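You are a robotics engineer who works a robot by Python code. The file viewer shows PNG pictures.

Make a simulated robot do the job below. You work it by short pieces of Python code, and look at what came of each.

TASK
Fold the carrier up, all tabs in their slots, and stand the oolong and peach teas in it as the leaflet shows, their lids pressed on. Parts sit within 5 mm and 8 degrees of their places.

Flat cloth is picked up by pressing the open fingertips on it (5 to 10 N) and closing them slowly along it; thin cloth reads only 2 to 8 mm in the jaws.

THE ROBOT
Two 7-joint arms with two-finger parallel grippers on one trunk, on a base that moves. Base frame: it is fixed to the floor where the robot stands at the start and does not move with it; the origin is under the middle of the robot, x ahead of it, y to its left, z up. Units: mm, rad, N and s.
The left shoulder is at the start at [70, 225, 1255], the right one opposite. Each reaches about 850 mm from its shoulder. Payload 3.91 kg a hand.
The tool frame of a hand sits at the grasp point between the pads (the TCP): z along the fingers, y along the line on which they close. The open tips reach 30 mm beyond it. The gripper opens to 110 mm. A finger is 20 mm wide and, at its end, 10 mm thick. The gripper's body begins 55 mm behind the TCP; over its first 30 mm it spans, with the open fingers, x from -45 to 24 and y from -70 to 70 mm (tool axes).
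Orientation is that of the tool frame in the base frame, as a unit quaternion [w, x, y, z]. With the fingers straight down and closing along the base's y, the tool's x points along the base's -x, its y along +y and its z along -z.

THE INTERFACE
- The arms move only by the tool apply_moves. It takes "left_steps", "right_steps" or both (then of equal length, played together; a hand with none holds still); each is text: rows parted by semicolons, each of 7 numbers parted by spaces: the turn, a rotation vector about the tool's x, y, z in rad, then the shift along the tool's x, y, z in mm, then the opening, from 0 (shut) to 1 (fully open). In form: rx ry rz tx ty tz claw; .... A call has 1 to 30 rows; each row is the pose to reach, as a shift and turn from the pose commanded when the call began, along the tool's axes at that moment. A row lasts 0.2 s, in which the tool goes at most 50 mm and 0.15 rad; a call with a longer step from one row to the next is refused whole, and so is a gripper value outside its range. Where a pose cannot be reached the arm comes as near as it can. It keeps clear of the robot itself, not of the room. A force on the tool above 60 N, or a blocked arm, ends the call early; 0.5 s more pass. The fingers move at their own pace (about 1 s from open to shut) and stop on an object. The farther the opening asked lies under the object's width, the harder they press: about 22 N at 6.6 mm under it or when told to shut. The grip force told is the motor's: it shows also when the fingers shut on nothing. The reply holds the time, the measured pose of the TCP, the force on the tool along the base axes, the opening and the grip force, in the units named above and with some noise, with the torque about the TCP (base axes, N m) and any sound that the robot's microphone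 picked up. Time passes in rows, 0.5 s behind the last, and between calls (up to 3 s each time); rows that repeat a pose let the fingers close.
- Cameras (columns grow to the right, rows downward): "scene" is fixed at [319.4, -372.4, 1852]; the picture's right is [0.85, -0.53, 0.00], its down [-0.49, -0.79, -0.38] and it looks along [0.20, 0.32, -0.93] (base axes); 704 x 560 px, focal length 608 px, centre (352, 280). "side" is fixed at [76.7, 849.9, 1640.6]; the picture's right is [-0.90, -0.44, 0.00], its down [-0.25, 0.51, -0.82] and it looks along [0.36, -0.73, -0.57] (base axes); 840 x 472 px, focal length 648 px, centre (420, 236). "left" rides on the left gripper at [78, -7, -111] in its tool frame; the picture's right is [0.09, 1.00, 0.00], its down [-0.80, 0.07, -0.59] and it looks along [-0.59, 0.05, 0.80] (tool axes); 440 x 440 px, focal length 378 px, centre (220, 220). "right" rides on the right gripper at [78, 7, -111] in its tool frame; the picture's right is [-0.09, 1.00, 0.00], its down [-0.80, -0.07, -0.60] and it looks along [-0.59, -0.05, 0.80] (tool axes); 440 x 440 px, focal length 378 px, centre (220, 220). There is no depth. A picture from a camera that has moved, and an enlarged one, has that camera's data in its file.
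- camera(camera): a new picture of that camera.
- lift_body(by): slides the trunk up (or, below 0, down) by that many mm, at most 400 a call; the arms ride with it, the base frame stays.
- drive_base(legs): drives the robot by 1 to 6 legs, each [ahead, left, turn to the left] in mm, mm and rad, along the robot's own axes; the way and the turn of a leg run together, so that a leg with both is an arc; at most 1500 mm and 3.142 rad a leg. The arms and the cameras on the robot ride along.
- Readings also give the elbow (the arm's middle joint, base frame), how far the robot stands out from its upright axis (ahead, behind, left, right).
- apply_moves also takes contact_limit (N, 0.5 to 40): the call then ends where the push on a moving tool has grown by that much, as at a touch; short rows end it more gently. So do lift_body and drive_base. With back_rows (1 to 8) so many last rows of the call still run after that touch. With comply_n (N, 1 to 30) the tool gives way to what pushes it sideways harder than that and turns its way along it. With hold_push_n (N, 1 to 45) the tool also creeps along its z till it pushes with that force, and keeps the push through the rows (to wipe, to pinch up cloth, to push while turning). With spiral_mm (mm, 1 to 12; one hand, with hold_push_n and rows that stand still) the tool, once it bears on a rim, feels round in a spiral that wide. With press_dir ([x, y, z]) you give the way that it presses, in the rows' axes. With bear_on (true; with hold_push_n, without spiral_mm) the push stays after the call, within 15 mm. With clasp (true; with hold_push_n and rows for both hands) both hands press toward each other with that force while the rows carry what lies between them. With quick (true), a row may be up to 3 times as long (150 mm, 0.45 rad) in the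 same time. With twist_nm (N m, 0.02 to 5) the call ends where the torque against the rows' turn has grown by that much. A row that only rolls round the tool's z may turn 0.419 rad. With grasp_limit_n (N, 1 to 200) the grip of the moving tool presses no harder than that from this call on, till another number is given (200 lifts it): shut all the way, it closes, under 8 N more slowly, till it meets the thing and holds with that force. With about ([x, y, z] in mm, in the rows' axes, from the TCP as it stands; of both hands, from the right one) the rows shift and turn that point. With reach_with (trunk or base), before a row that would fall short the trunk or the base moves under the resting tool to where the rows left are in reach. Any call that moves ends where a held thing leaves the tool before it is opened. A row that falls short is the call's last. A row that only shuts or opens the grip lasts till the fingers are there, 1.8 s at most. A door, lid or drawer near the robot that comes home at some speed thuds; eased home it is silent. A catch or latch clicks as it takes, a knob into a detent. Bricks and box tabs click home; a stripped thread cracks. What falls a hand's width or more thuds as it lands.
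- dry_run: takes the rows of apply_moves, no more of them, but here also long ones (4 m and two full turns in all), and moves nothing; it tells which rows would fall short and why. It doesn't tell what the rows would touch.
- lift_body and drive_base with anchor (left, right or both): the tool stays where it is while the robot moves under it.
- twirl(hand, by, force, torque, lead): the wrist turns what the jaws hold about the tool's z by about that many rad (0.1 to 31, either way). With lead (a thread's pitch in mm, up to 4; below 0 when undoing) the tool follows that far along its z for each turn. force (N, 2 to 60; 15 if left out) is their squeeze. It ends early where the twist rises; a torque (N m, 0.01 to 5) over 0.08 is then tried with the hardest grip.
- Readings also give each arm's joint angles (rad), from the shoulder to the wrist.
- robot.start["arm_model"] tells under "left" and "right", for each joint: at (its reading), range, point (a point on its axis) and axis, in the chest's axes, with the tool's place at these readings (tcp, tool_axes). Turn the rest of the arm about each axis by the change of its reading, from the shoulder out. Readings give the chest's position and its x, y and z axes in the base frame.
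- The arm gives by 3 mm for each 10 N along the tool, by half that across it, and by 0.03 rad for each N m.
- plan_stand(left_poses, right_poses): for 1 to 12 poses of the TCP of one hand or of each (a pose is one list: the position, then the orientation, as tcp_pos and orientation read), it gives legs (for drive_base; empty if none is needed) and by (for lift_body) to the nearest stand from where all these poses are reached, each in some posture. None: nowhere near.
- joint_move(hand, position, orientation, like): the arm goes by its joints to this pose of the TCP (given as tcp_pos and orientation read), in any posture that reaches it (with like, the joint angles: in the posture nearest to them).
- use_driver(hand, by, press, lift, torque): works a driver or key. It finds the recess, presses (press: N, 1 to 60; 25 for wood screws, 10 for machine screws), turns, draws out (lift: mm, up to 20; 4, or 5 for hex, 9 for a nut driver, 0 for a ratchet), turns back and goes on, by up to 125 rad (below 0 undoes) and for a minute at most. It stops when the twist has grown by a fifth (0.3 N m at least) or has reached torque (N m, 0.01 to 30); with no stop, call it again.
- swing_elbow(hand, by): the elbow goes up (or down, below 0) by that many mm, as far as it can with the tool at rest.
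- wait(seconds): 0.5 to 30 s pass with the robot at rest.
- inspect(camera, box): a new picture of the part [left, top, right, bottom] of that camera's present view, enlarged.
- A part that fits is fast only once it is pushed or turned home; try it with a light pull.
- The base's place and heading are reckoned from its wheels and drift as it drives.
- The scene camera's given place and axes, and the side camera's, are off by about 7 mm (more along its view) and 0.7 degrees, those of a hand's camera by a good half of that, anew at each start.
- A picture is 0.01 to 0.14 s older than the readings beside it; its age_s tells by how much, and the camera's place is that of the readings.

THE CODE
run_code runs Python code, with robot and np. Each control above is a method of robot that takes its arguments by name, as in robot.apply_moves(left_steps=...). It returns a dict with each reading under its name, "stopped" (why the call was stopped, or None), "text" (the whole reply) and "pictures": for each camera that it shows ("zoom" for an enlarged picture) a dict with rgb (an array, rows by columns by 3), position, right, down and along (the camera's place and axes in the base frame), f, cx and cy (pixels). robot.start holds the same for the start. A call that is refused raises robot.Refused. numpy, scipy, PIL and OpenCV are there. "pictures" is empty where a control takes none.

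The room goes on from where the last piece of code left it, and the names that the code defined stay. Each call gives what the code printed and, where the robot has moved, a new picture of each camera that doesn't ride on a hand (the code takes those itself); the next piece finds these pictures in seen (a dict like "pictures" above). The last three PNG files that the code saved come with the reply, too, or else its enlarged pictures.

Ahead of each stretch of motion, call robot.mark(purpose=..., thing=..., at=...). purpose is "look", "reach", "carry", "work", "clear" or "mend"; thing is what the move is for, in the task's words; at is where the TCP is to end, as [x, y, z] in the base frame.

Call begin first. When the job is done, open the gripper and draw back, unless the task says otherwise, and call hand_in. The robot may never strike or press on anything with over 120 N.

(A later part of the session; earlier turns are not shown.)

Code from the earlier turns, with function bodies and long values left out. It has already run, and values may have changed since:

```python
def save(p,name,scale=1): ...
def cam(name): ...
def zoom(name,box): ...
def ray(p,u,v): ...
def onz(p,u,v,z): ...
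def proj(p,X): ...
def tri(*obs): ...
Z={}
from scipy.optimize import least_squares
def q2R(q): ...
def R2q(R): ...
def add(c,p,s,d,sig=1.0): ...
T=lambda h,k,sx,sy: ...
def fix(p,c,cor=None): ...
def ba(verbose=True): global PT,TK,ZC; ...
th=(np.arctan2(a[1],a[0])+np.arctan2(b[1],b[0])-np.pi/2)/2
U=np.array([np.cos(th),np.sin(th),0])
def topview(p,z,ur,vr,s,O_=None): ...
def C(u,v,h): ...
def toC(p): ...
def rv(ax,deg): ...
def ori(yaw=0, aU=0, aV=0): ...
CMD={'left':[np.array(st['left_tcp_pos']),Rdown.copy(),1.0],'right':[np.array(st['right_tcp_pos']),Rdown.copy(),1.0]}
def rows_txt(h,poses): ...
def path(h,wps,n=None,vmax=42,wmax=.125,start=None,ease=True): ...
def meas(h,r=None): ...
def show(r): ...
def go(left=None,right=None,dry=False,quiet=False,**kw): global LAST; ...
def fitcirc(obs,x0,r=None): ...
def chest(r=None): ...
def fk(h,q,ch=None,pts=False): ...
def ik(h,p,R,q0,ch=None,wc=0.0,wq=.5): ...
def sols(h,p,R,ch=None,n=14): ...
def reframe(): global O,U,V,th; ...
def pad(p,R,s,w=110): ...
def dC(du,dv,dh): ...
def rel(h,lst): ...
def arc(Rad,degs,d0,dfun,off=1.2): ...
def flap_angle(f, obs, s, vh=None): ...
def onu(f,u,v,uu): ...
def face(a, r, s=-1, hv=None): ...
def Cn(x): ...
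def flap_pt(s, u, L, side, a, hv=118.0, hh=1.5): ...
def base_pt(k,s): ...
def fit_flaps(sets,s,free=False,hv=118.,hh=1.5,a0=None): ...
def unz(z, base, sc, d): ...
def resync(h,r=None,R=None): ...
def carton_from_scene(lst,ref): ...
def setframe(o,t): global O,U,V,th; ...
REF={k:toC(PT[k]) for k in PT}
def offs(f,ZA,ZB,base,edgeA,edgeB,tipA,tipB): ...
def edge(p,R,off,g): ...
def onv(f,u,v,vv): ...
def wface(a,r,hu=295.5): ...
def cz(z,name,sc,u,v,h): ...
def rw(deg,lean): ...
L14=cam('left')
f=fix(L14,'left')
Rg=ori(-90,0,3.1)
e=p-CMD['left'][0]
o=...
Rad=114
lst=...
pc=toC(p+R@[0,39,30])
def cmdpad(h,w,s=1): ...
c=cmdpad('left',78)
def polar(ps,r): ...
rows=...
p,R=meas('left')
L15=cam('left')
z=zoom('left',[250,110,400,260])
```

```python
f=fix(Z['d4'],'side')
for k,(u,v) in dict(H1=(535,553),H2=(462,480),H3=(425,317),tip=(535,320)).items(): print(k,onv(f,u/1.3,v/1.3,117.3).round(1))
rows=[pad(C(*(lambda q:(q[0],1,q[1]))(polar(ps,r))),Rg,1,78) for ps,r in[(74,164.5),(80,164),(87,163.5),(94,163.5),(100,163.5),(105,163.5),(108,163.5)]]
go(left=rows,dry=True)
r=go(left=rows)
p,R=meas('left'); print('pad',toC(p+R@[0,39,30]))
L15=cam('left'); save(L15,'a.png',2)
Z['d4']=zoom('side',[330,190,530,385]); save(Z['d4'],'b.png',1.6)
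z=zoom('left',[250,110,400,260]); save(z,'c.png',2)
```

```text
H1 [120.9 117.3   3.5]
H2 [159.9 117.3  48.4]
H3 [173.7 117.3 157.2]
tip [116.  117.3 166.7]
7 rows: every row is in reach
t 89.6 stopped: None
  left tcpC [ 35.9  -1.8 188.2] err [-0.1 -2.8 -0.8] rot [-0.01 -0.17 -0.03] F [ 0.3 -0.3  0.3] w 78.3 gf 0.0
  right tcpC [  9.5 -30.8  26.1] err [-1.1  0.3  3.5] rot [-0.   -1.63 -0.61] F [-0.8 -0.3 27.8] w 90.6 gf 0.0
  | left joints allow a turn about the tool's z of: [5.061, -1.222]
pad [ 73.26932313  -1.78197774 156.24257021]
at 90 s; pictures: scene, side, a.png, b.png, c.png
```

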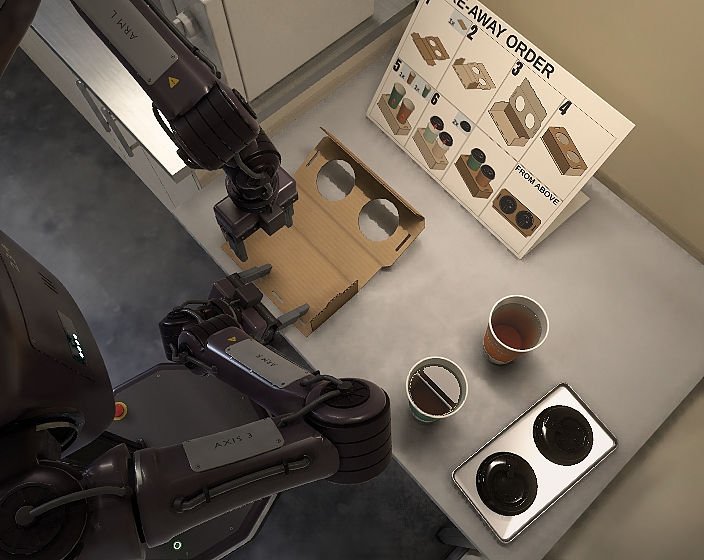

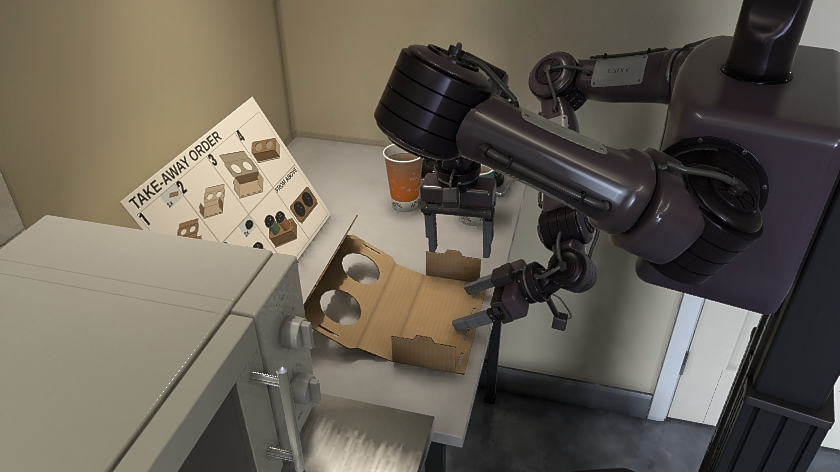

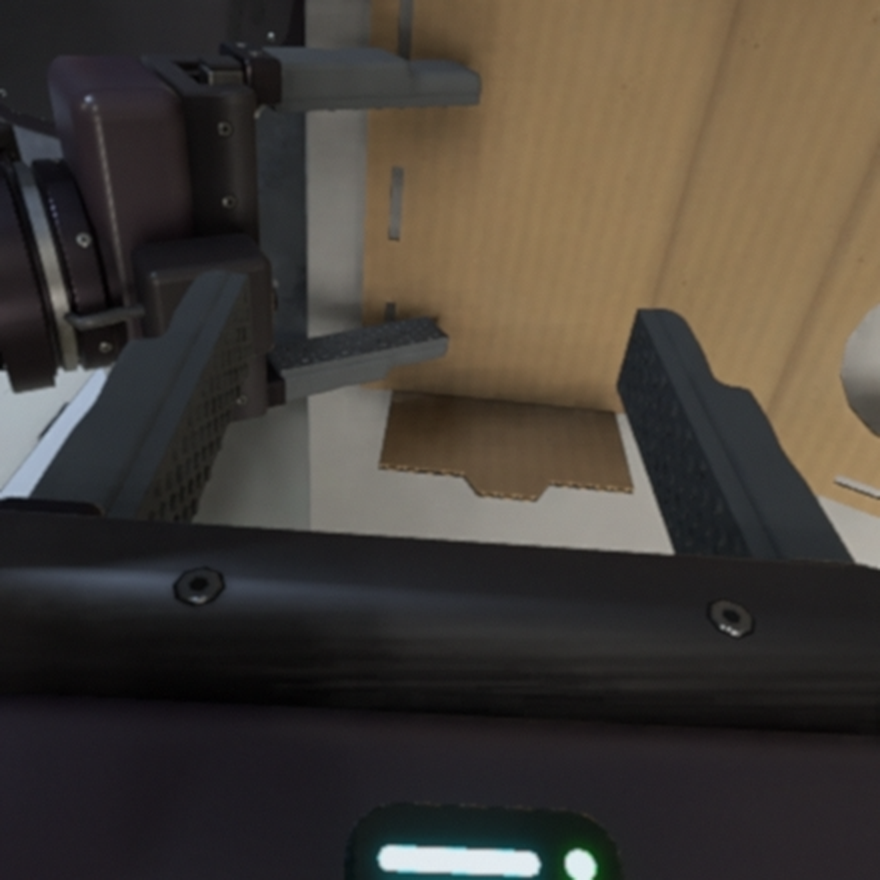

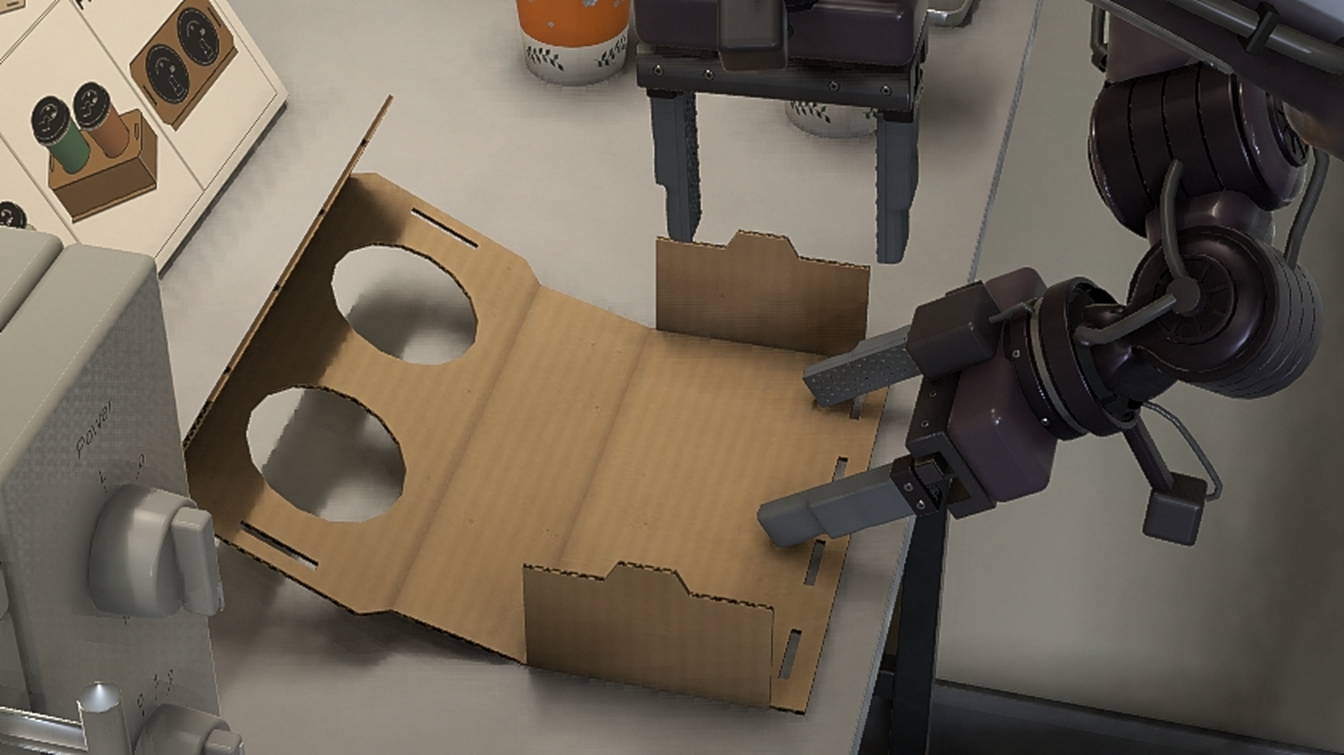

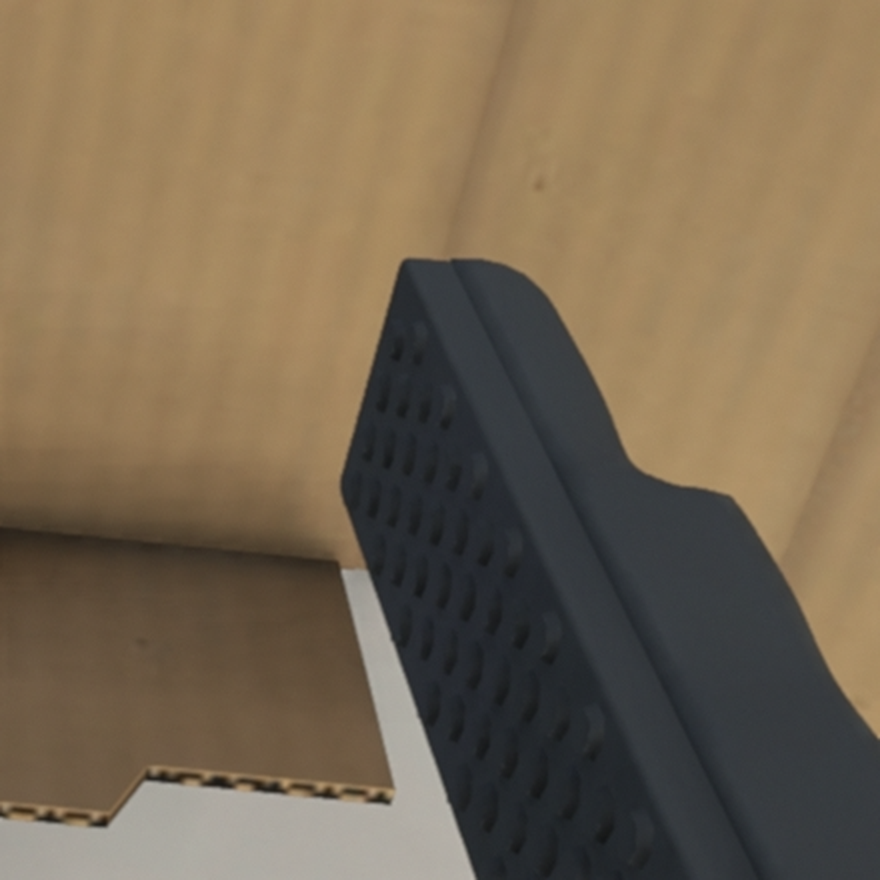

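```python
Z['s5']=zoom('scene',[345,190,445,300]); save(Z['s5'],'a.png',1.5)
Z['s6']=zoom('scene',[280,115,380,215]); save(Z['s6'],'b.png',1.5)
f=fix(Z['d4'],'side')
for k,(u,v,vv) in dict(H1=(526,660,117.3),H2=(391,608,117.3),H2r=(540,286,-118.7),H3r=(352,176,-118.7),tipr=(391,96,-118.7),H1r=(650,326,-118.7)).items(): print(k,onv(f,u/1.6,v/1.6,vv).round(1))
```

```text
H1 [119.4 117.3   3.4]
H2 [179.2 117.3  19.9]
H2r [ 180.6 -118.7   17.5]
H3r [ 277.  -118.7   68.9]
tipr [ 253.3 -118.7  120.4]
H1r [ 123.5 -118.7    2.8]
at 90 s; pictures: a.png, b.png
```

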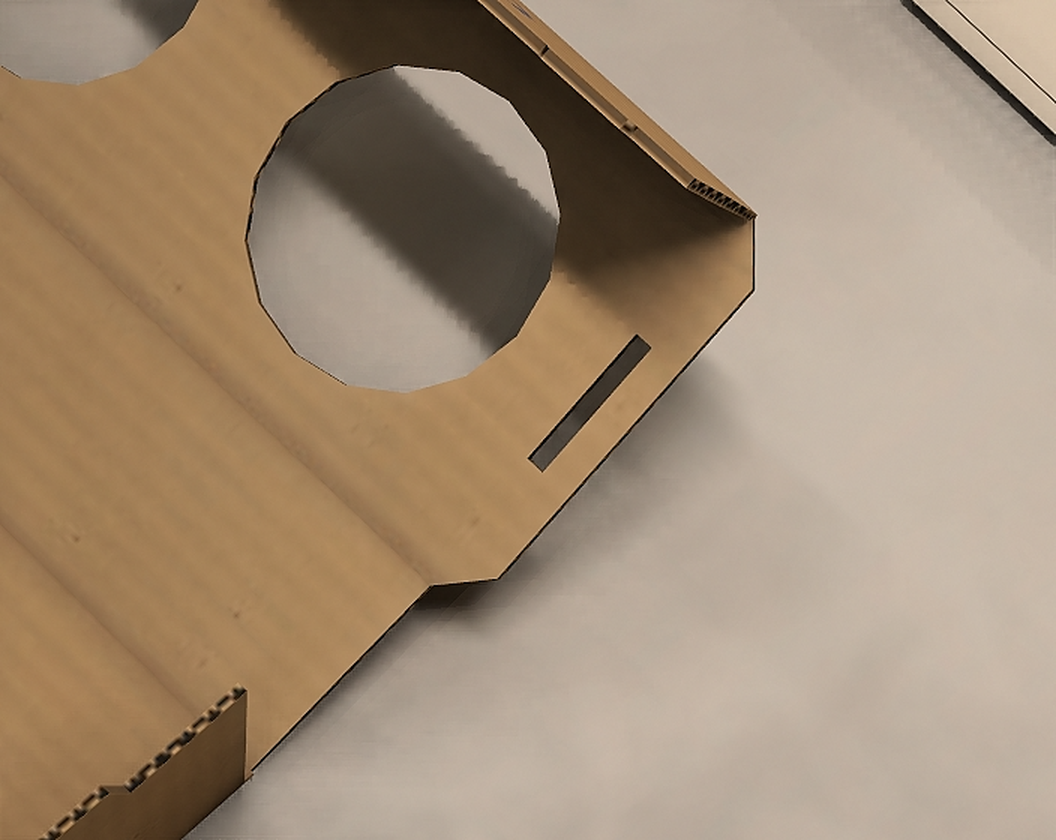

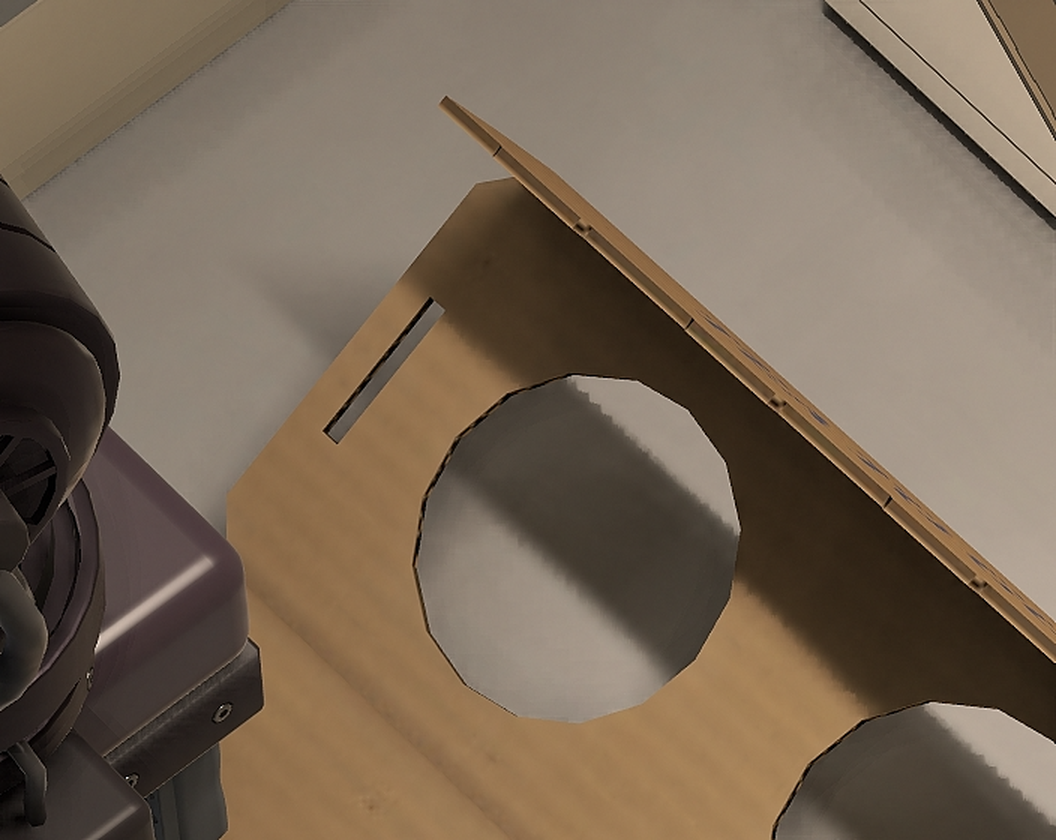

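```python
T2=1.37
HU=[123.8,183.4,295.6]
def mpt(u,v,side,ang):
    # flat coordinates (u,v), side +1 inner / -1 outer / 0 mid ; ang=(t1,t2,t3,aL,aR)
    t1,t2,t3,aL,aR=np.radians(ang); n=side*T2
    if u<122 and abs(v)>118.01:
        a=aL if v>0 else aR; s=np.sign(v); d=abs(v)-118
        return np.array([u,s*(118+d*np.cos(a)-n*np.sin(a)),T2+d*np.sin(a)+n*np.cos(a)])
    if u<=HU[0]: return np.array([u,v,T2+n])
    p=np.array([HU[0],T2]);a=0;last=HU[0]
    for hu,t in zip(HU[1:]+[1e9],(t1,t2,t3)):
        a+=t; e=np.array([np.cos(a),np.sin(a)])
        if u<=hu:
            q=p+(u-last)*e+n*np.array([-e[1],e[0]]); return np.array([q[0],v,q[1]])
        p=p+(hu-last)*e; last=hu
def fit_model(obs,a0,fixed=(),free_pose=True,sig_off=2.0):
    # obs: list of (camname, zoom, scale, [((u,v,side),(px,py)),...])
    cams=sorted({o[0] for o in obs if o[0]!='scene'})
    fs=[fix(o[1],o[0]) for o in obs]
    def res(x):
        ang=x[:5]; c,s_=np.cos(x[7]),np.sin(x[7]); r=[]
        for (cn,z,sc,l),f in zip(obs,fs):
            off=x[9+3*cams.index(cn):12+3*cams.index(cn)] if cn!='scene' else np.zeros(3)
            for m,(px,py) in l:
                X=mpt(*m,ang)*x[8]; X=np.array([c*X[0]-s_*X[1]+x[5],s_*X[0]+c*X[1]+x[6],X[2]])+off
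                r.extend(proj(f,Cn(X))*sc-[px+.5,py+.5])
        r.extend((ang-np.array(a0))/np.array([.02 if i in fixed else 30 for i in range(5)]))
        r.extend(x[5:7]/(20 if free_pose else .5)); r.append(x[7]/(.2 if free_pose else .002)); r.append((x[8]-.996)/.003); r.extend(x[9:]/sig_off)
        return np.array(r)
    so=least_squares(res,np.r_[a0,0,0,0,.996,np.zeros(3*len(cams))],x_scale='jac'); sd=np.sqrt(np.diag(np.linalg.inv(so.jac.T@so.jac)))
    print('angles',so.x[:5].round(2),'+-',sd[:5].round(2),'shift',so.x[5:7].round(1),'yaw',np.degrees(so.x[7]).round(2),'scale',so.x[8].round(4),'off',so.x[9:].round(1),'rms',np.sqrt(np.mean(so.fun**2)).round(2))
    return so.x
obs=[('scene',Z['s5'],1.5,[((183.4,-118,1),(429,586)),((195.6,-129,1),(497,578)),((283.5,-129,1),(754,290)),((221,-115.7,1),(528,459)),((221,-120.3,1),(543,472)),((258.8,-115.7,1),(637,334)),((258.8,-120.3,1),(651,348)),((353.7,-118,1),(688,188)),((353.7,-118,-1),(697,178)),((120.8,-176.1,1),(237,685)),((120.8,-176.1,-1),(247,690))]),
('scene',Z['s6'],1.5,[((353.7,118,1),(439,104)),((353.7,118,-1),(447,96)),((283.5,129,1),(477,183)),((195.6,129,1),(226,495)),((221,120.3,1),(323,432)),((221,115.7,1),(338,444)),((258.8,120.3,1),(431,298)),((258.8,115.7,1),(446,309))]),
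('side',Z['d4'],1.6,[((0,118,1),(805,709)),((183.4,118,1),(391,608)),((183.4,-118,1),(540,286)),((195.6,-129,1),(527,261)),((283.5,-129,1),(371,173)),((353.7,-118,0),(391,96)),((120.8,-176.1,-1),(657,236)),((14.7,-176.1,-1),(870,265)),((120.8,176.1,1),(524,563)),((14.7,176.1,1),(774,604)),((195.6,129,1),(359,611)),((14.3,102,1),(779,678)),((10,72,1),(802,631))])]
x=fit_model(obs,[16,12,90,90,90],free_pose=True)
print([mpt(295.6,0,-1,x[:5]).round(1),mpt(356.5,0,-1,x[:5]).round(1)])
```

```text
angles [16.53 10.74 90.26 90.08 89.58] +- [0.36 0.45 0.22 0.48 0.19] shift [-1.3  0. ] yaw 0.37 scale 0.997 off [ 0.4 -1.   0.1] rms 0.98
[array([281.3,   0. ,  68.5]), array([253.7,   0. , 124.4])]
at 90 s; pictures: none, as the robot has not moved
```

```python
setframe(C(-1,-.5,0)[:2],th+np.radians(.15))
robot.mark(purpose='mend',thing='top panel, take its outer face',at=pad(C(287,0,49),Rg,1,78)[0].tolist())
pl=path('left',[pad(C(230,0,158),Rg,1,78),pad(C(283,0,140),Rg,1,78),pad(C(290,0,95),Rg,1,78),pad(C(287,0,50),Rg,1,78)])
r=go(left=pl)
p,R=meas('left'); print('pad',toC(p+R@[0,39,30]))
L15=cam('left'); save(L15,'a.png',2)
```

```text
t 92.0 stopped: None
  left tcpC [250.3   1.1  81. ] err [ 0.6  1.  -1.1] rot [-0.02 -0.16 -0.19] F [ 0.3 -0.1  0.4] w 78.3 gf 0.1
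  right tcpC [ 10.6 -30.6  26.1] err [-0.9  0.   3.5] rot [-0.01 -1.63 -0.61] F [-0.8 -0.8 27.6] w 90.6 gf 0.0
  | left joints allow a turn about the tool's z of: [4.363, -2.094]
pad [287.73997303   0.87181133  49.0422989 ]
at 92 s; pictures: scene, side, a.png
```

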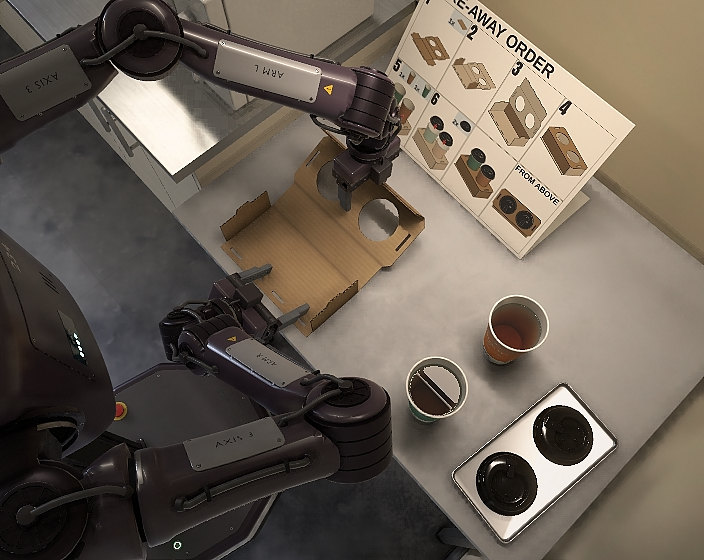

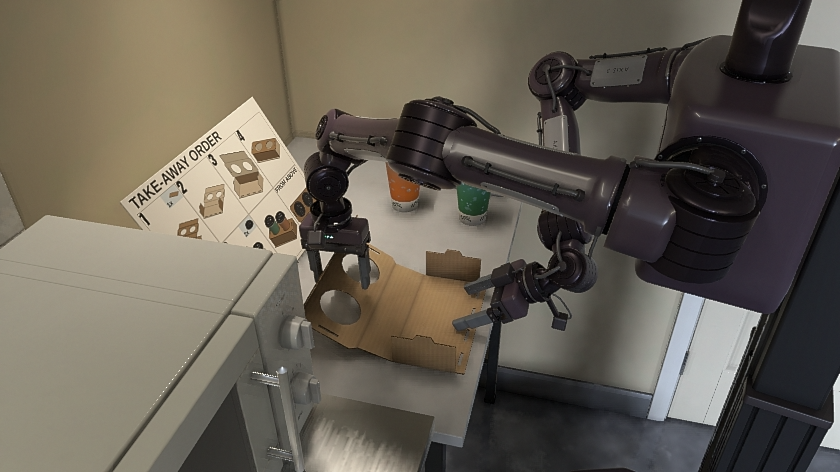

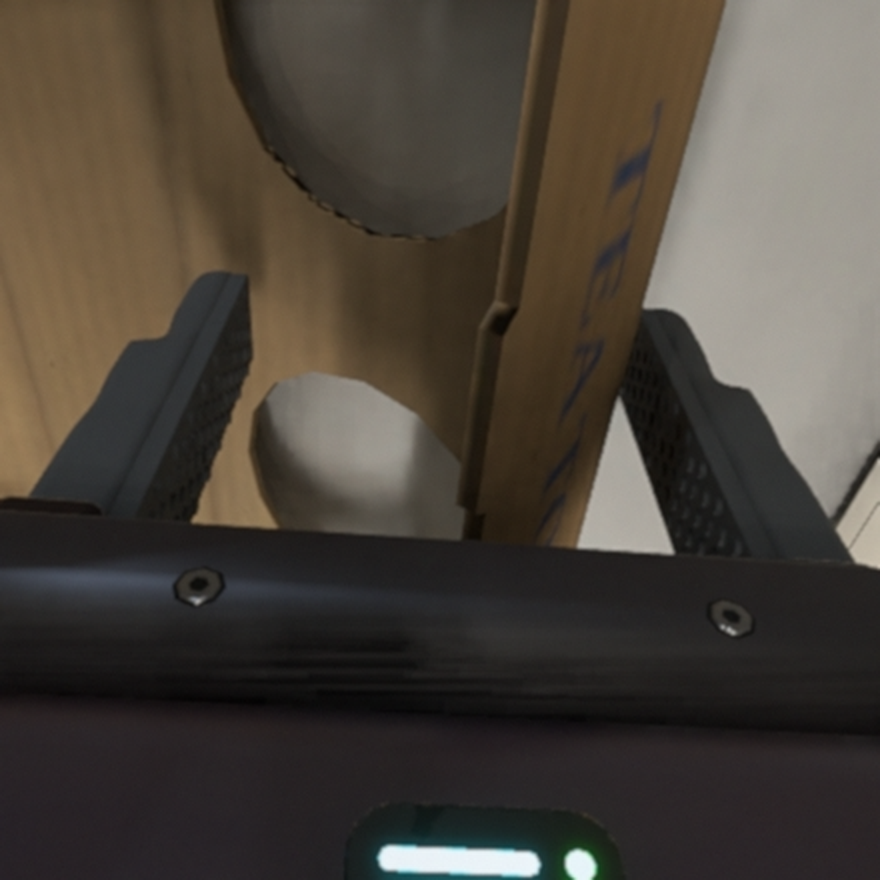

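```python
robot.mark(purpose='work',thing='rear wall and top panel, fold them up and over',at=C(-8,0,95).tolist())
def push_pt(t1,t2,rho=92):
    ang=[t1,t2,90,90,90]
    if t1+t2<87: return mpt(295.6,0,-1,ang)-[1.1,0,112.2-rho]
    return mpt(183.4+rho,0,-1,ang)
seq=[(17,11),(21,12),(28,13),(37,14),(47,14),(57,14),(67,14),(77,14),(85,15),(90,18),(91,25),(91,31),(91,34)]
rows=[pad(Cn(push_pt(*a)),Rg,1,78) for a in seq]
print([push_pt(*a)[[0,2]].round(0).tolist() for a in seq])
r=go(left=rows)
p,R=meas('left'); print('pad',toC(p+R@[0,39,30]))
L15=cam('left'); save(L15,'a.png',2)
Z['d4']=zoom('side',[360,215,520,385]); save(Z['d4'],'b.png',1.6)
Z['s5']=zoom('scene',[270,220,400,345]); save(Z['s5'],'c.png',1.5)
```

```text
[[279.0, 50.0], [273.0, 62.0], [261.0, 82.0], [242.0, 103.0], [219.0, 122.0], [193.0, 137.0], [165.0, 147.0], [137.0, 151.0], [114.0, 152.0], [97.0, 149.0], [84.0, 144.0], [75.0, 140.0], [71.0, 137.0]]
t 94.9 stopped: None
  left tcpC [ 32.5  -0.6 169.6] err [-1.3 -0.7  0.4] rot [-0.1  -0.24 -0.03] F [1.6 0.2 0.9] w 78.3 gf 0.5
  right tcpC [ 10.7 -30.4  26.1] err [-0.8  0.2  3.5] rot [-0.01 -1.63 -0.61] F [ 0.7 -0.1 28.4] w 90.6 gf 0.2
  | left joints allow a turn about the tool's z of: [5.061, -1.222]
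pad [ 69.96485144  -0.77811513 137.68961974]
at 95 s; pictures: scene, side, a.png, b.png, c.png
```

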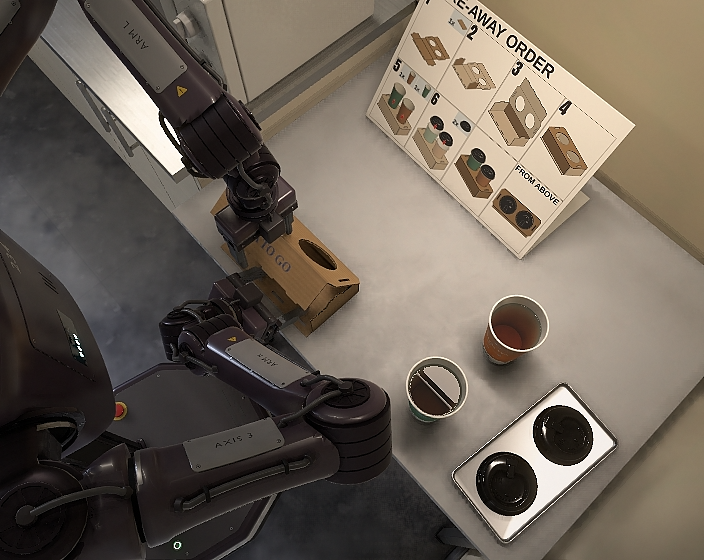

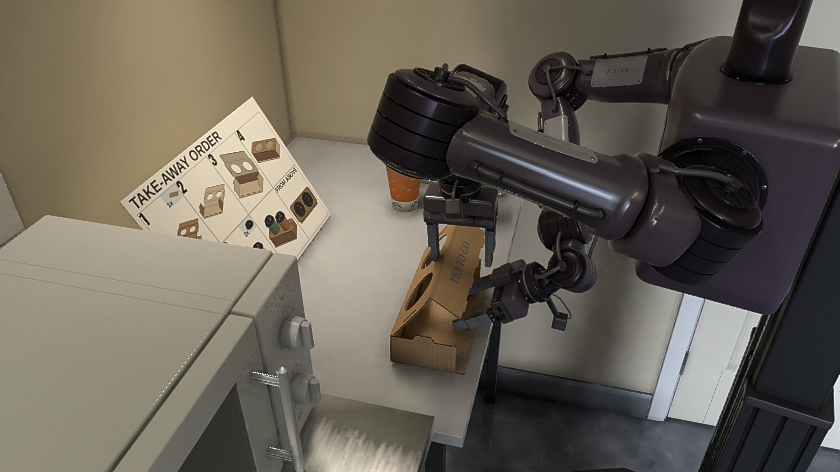

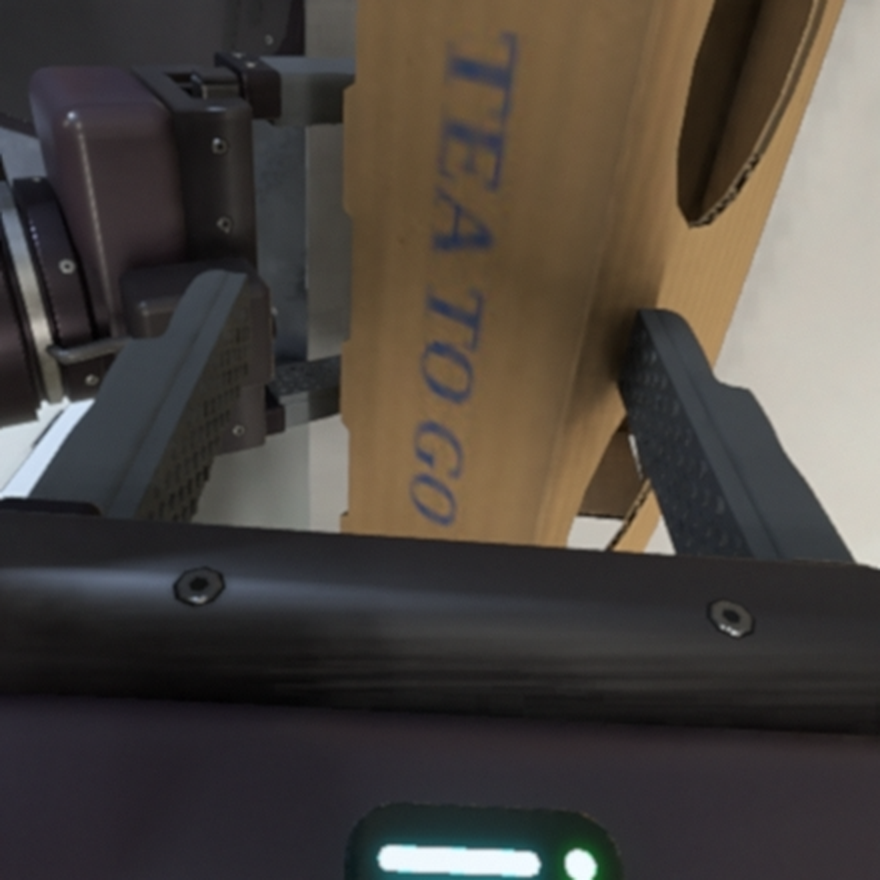

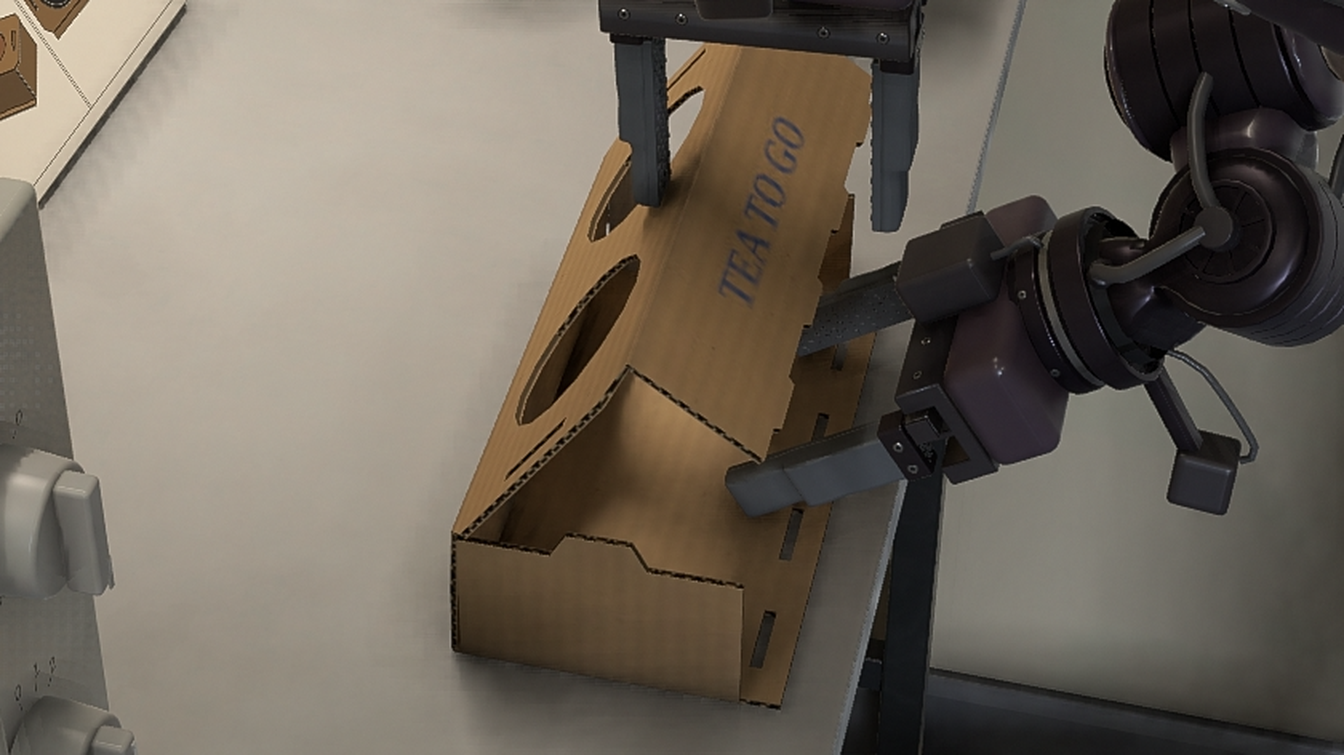

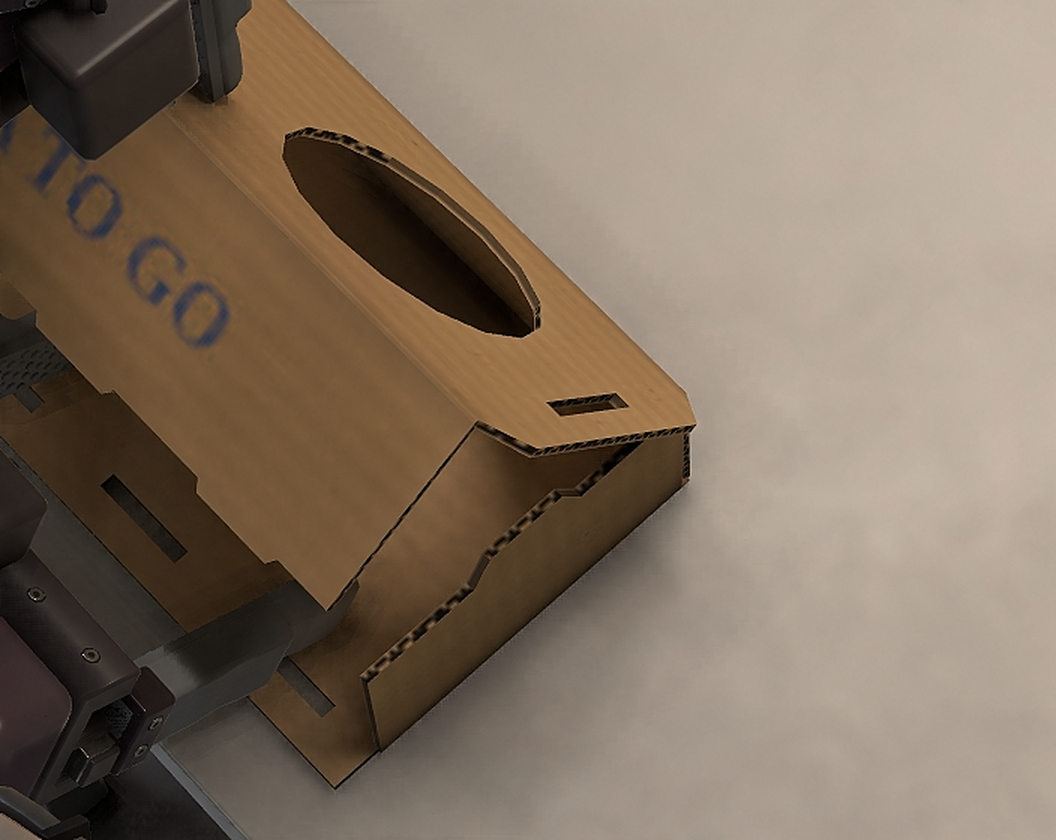

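```python
seq=[(91,38),(91,44),(91,48),(91,50),(91,52),(91,55),(91,60),(90.8,65),(90.6,69),(90.5,71)]
pl=[pad(Cn(push_pt(*a)),Rg,1,78) for a in seq]
p,R,g=CMD['right']
pr=[(p+dC(*d),R,g) for d in[(0,0,0),(0,0,0),(0,0,8),(-2,0,16),(-14,0,20),(-34,0,22),(-52,0,22),(-62,0,22),(-65,0,22),(-65,0,22)]]
go(left=pl,right=pr,dry=True)
r=go(left=pl,right=pr)
p,R=meas('left'); print('pad',toC(p+R@[0,39,30]))
L15=cam('left'); save(L15,'a.png',2)
Z['d4']=zoom('side',[375,250,505,385]); save(Z['d4'],'b.png',1.6)
Z['s5']=zoom('scene',[275,245,385,345]); save(Z['s5'],'c.png',1.5)
```

```text
10 rows: every row is in reach
t 97.3 stopped: None
  left tcpC [ -1.   -1.4 123.5] err [-0.2 -1.5 -0. ] rot [-0.11 -0.24 -0.19] F [ 0.1 -0.8  1.1] w 78.3 gf 0.1
  right tcpC [-55.7 -32.9  40. ] err [-2.2 -2.2 -4.6] rot [-0.04  0.02 -0.19] F [-0.5  0.   0.2] w 90.6 gf 0.1
  | left joints allow a turn about the tool's z of: [5.061, -1.222]
  | right joints allow a turn about the tool's z of: [1.047, -2.269]
pad [36.40719555 -1.7211068  91.58944045]
at 97 s; pictures: scene, side, a.png, b.png, c.png
```

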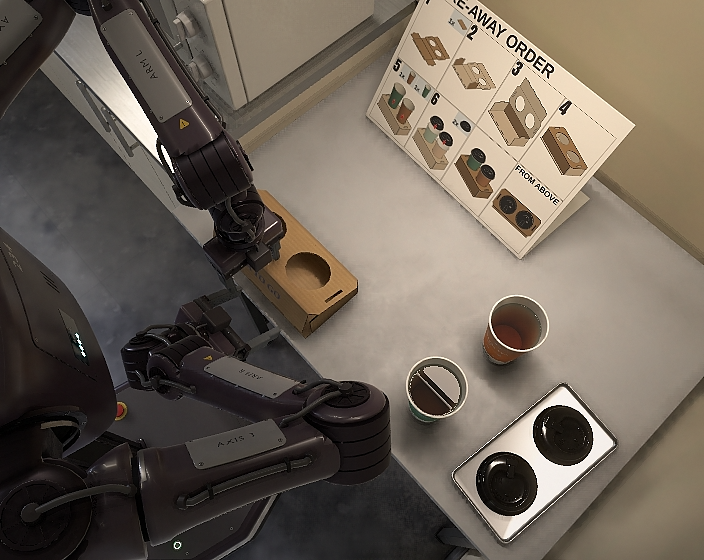

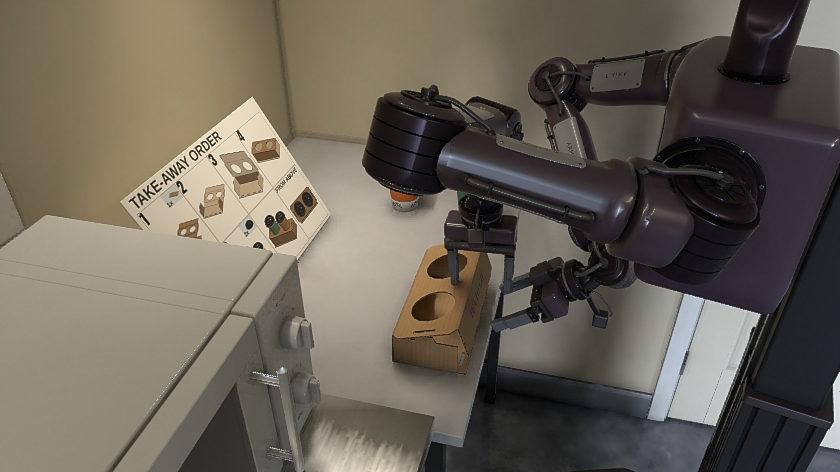

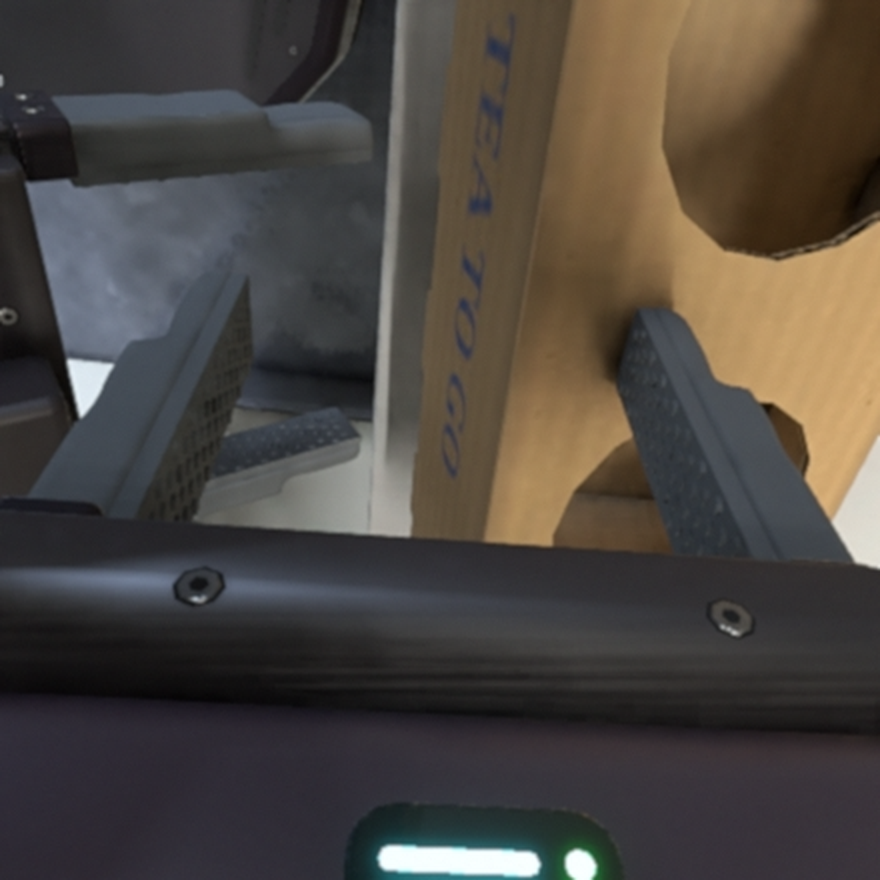

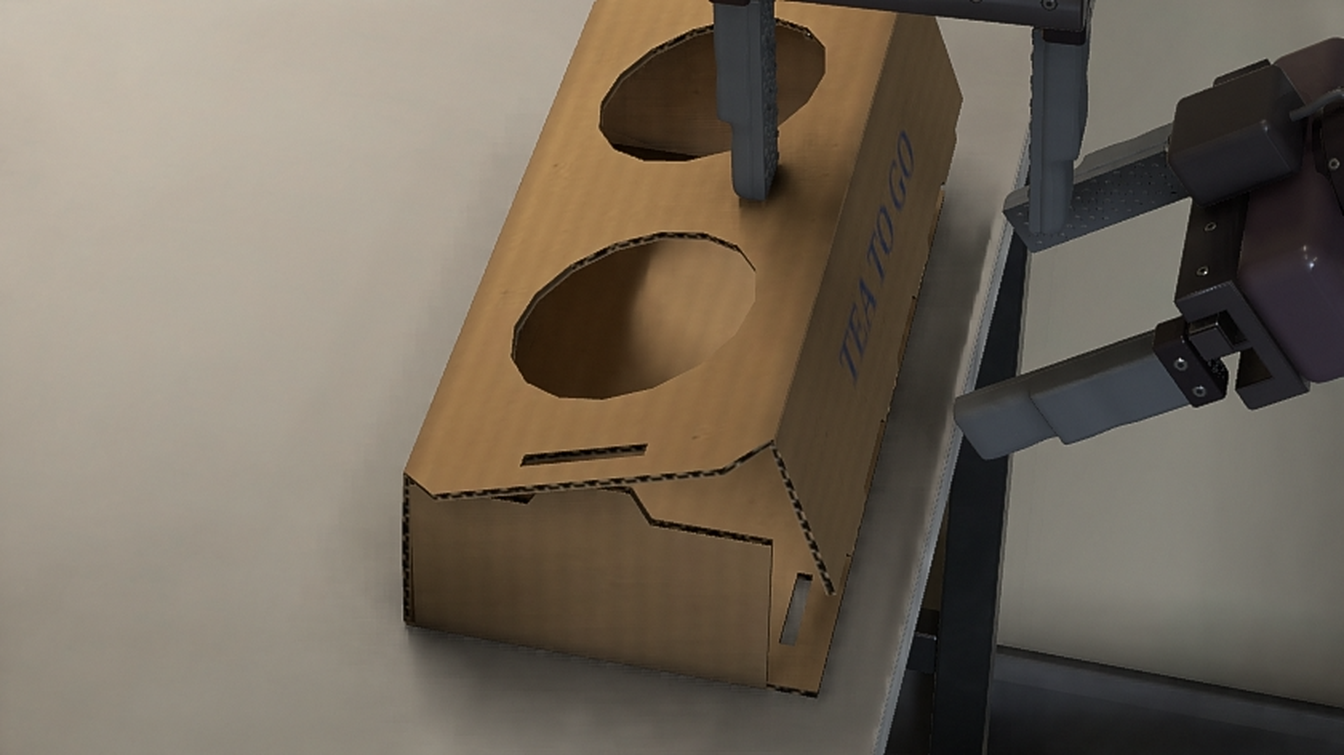

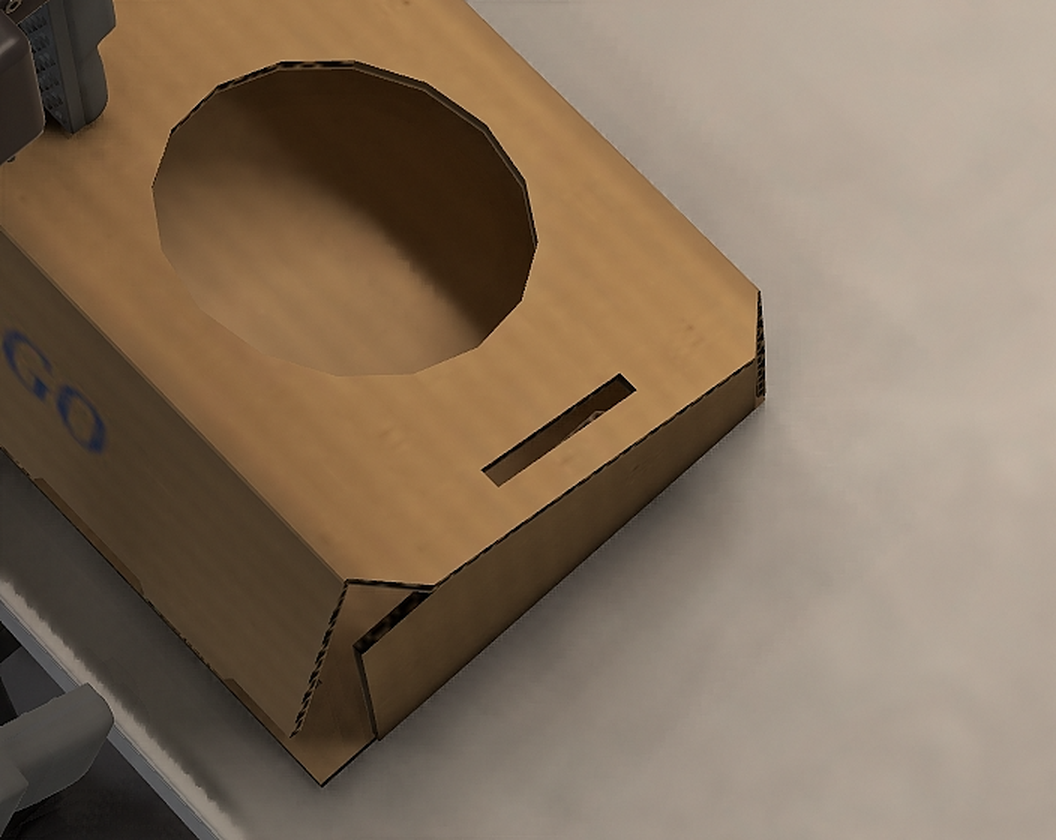

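```python
obs=[('scene',Z['s5'],1.5,[((0,-118,1),(322,782)),((183.4,-118,-1),(758,290)),((195.6,-129,-1),(754,358)),((283.5,-129,-1),(434,586)),((295.6,-118,-1),(346,579)),((221,-115.7,-1),(620,373)),((221,-120.3,-1),(636,390)),((258.8,-115.7,-1),(481,469)),((258.8,-120.3,-1),(498,486)),((353.7,-118,-1),(290,737)),((14.7,-176.1,1),(354,646)),((14.7,-176.1,-1),(363,657)),((14.7,-118.2,-1),(379,741)),((123.9,-118,-1),(765,399))]),
('side',Z['d4'],1.6,[((0,118,1),(819,691)),((183.4,118,-1),(406,471)),((195.6,129,-1),(436,494)),((283.5,129,-1),(724,469)),((295.6,118,-1),(773,439)),((353.7,118,-1),(835,592)),((221,115.7,-1),(526,455)),((258.8,115.7,-1),(648,444)),((221,120.3,-1),(520,466)),((14.7,176.1,1),(773,539)),((49.9,176.1,1),(653,518)),((14.7,118.2,-1),(767,688)),((14.3,102,1),(779,643)),((10,72,1),(812,576)),((123.9,118,-1),(404,622))])]
x=fit_model(obs,[91,71,90,90,90])
a=x[:5]; print('front tab',mpt(356.4,0,0,a).round(1),'slot',mpt(221,118,1,a).round(1),mpt(258.8,118,1,a).round(1))
R18=cam('right'); save(R18,'a.png',2)
```

```text
angles [91.25 69.71 89.94 89.73 89.19] +- [0.12 0.2  0.23 0.31 0.16] shift [-2.1 -0.6] yaw 0.19 scale 0.9915 off [-0.8  0.4  0.9] rms 1.55
front tab [-3.5  0.  40.1] slot [ 86.5 118.   71.9] [ 50.8 118.   84.3]
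at 97 s; pictures: a.png
```

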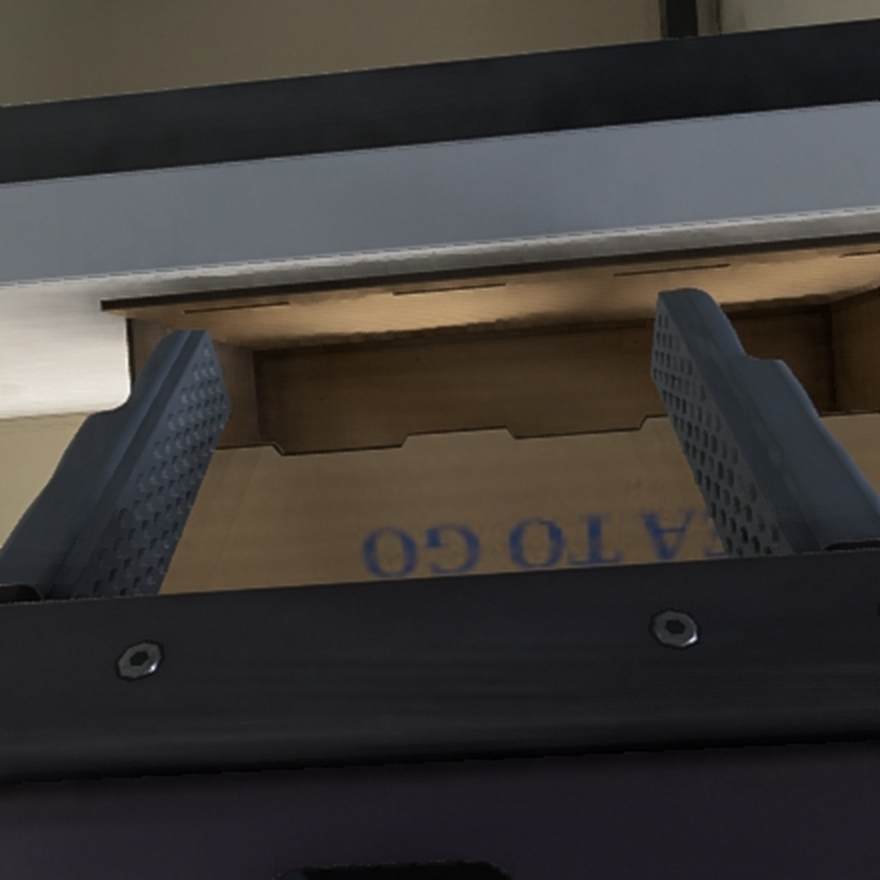

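```python
robot.mark(purpose='work',thing='top panel, press its slots over the tabs',at=C(-6,0,94).tolist())
def dtop(a,b,rho=89.5): 
    a,b=np.radians([a,b]); return rho*(np.cos(b)-np.cos(a))+1.4*(np.sin(b)-np.sin(a)),rho*(np.sin(b)-np.sin(a))-1.4*(np.cos(b)-np.cos(a))
lst=[(dtop(161,b)[0]+.7*(b-161)/15,0,dtop(161,b)[1]) for b in(163,165,167,169,171,173,175,176.5)]
r=go(left=rel('left',lst),contact_limit=4)
p,R=meas('left'); print('pad',toC(p+R@[0,39,30]))
Z['d4']=zoom('side',[375,300,495,385]); save(Z['d4'],'b.png',1.6)
Z['s5']=zoom('scene',[275,255,375,345]); save(Z['s5'],'c.png',1.5)
R18=cam('right'); save(R18,'a.png',2)
```

```text
t 99.3 stopped: None
  left tcpC [-4.9 -2.8 99.5] err [ 0.3 -2.9 -0.4] rot [-0.11 -0.24 -0.19] F [-0.8 -0.   1.5] w 78.3 gf 0.0
  right tcpC [-55.5 -33.   39.8] err [-2.  -2.4 -4.8] rot [-0.14  0.03 -0.25] F [-0.   0.7 -0.4] w 90.6 gf 0.1
  | left joints allow a turn about the tool's z of: [5.061, -1.222]
pad [32.51735976 -3.12081304 67.58944045]
at 99 s; pictures: scene, side, b.png, c.png, a.png
```

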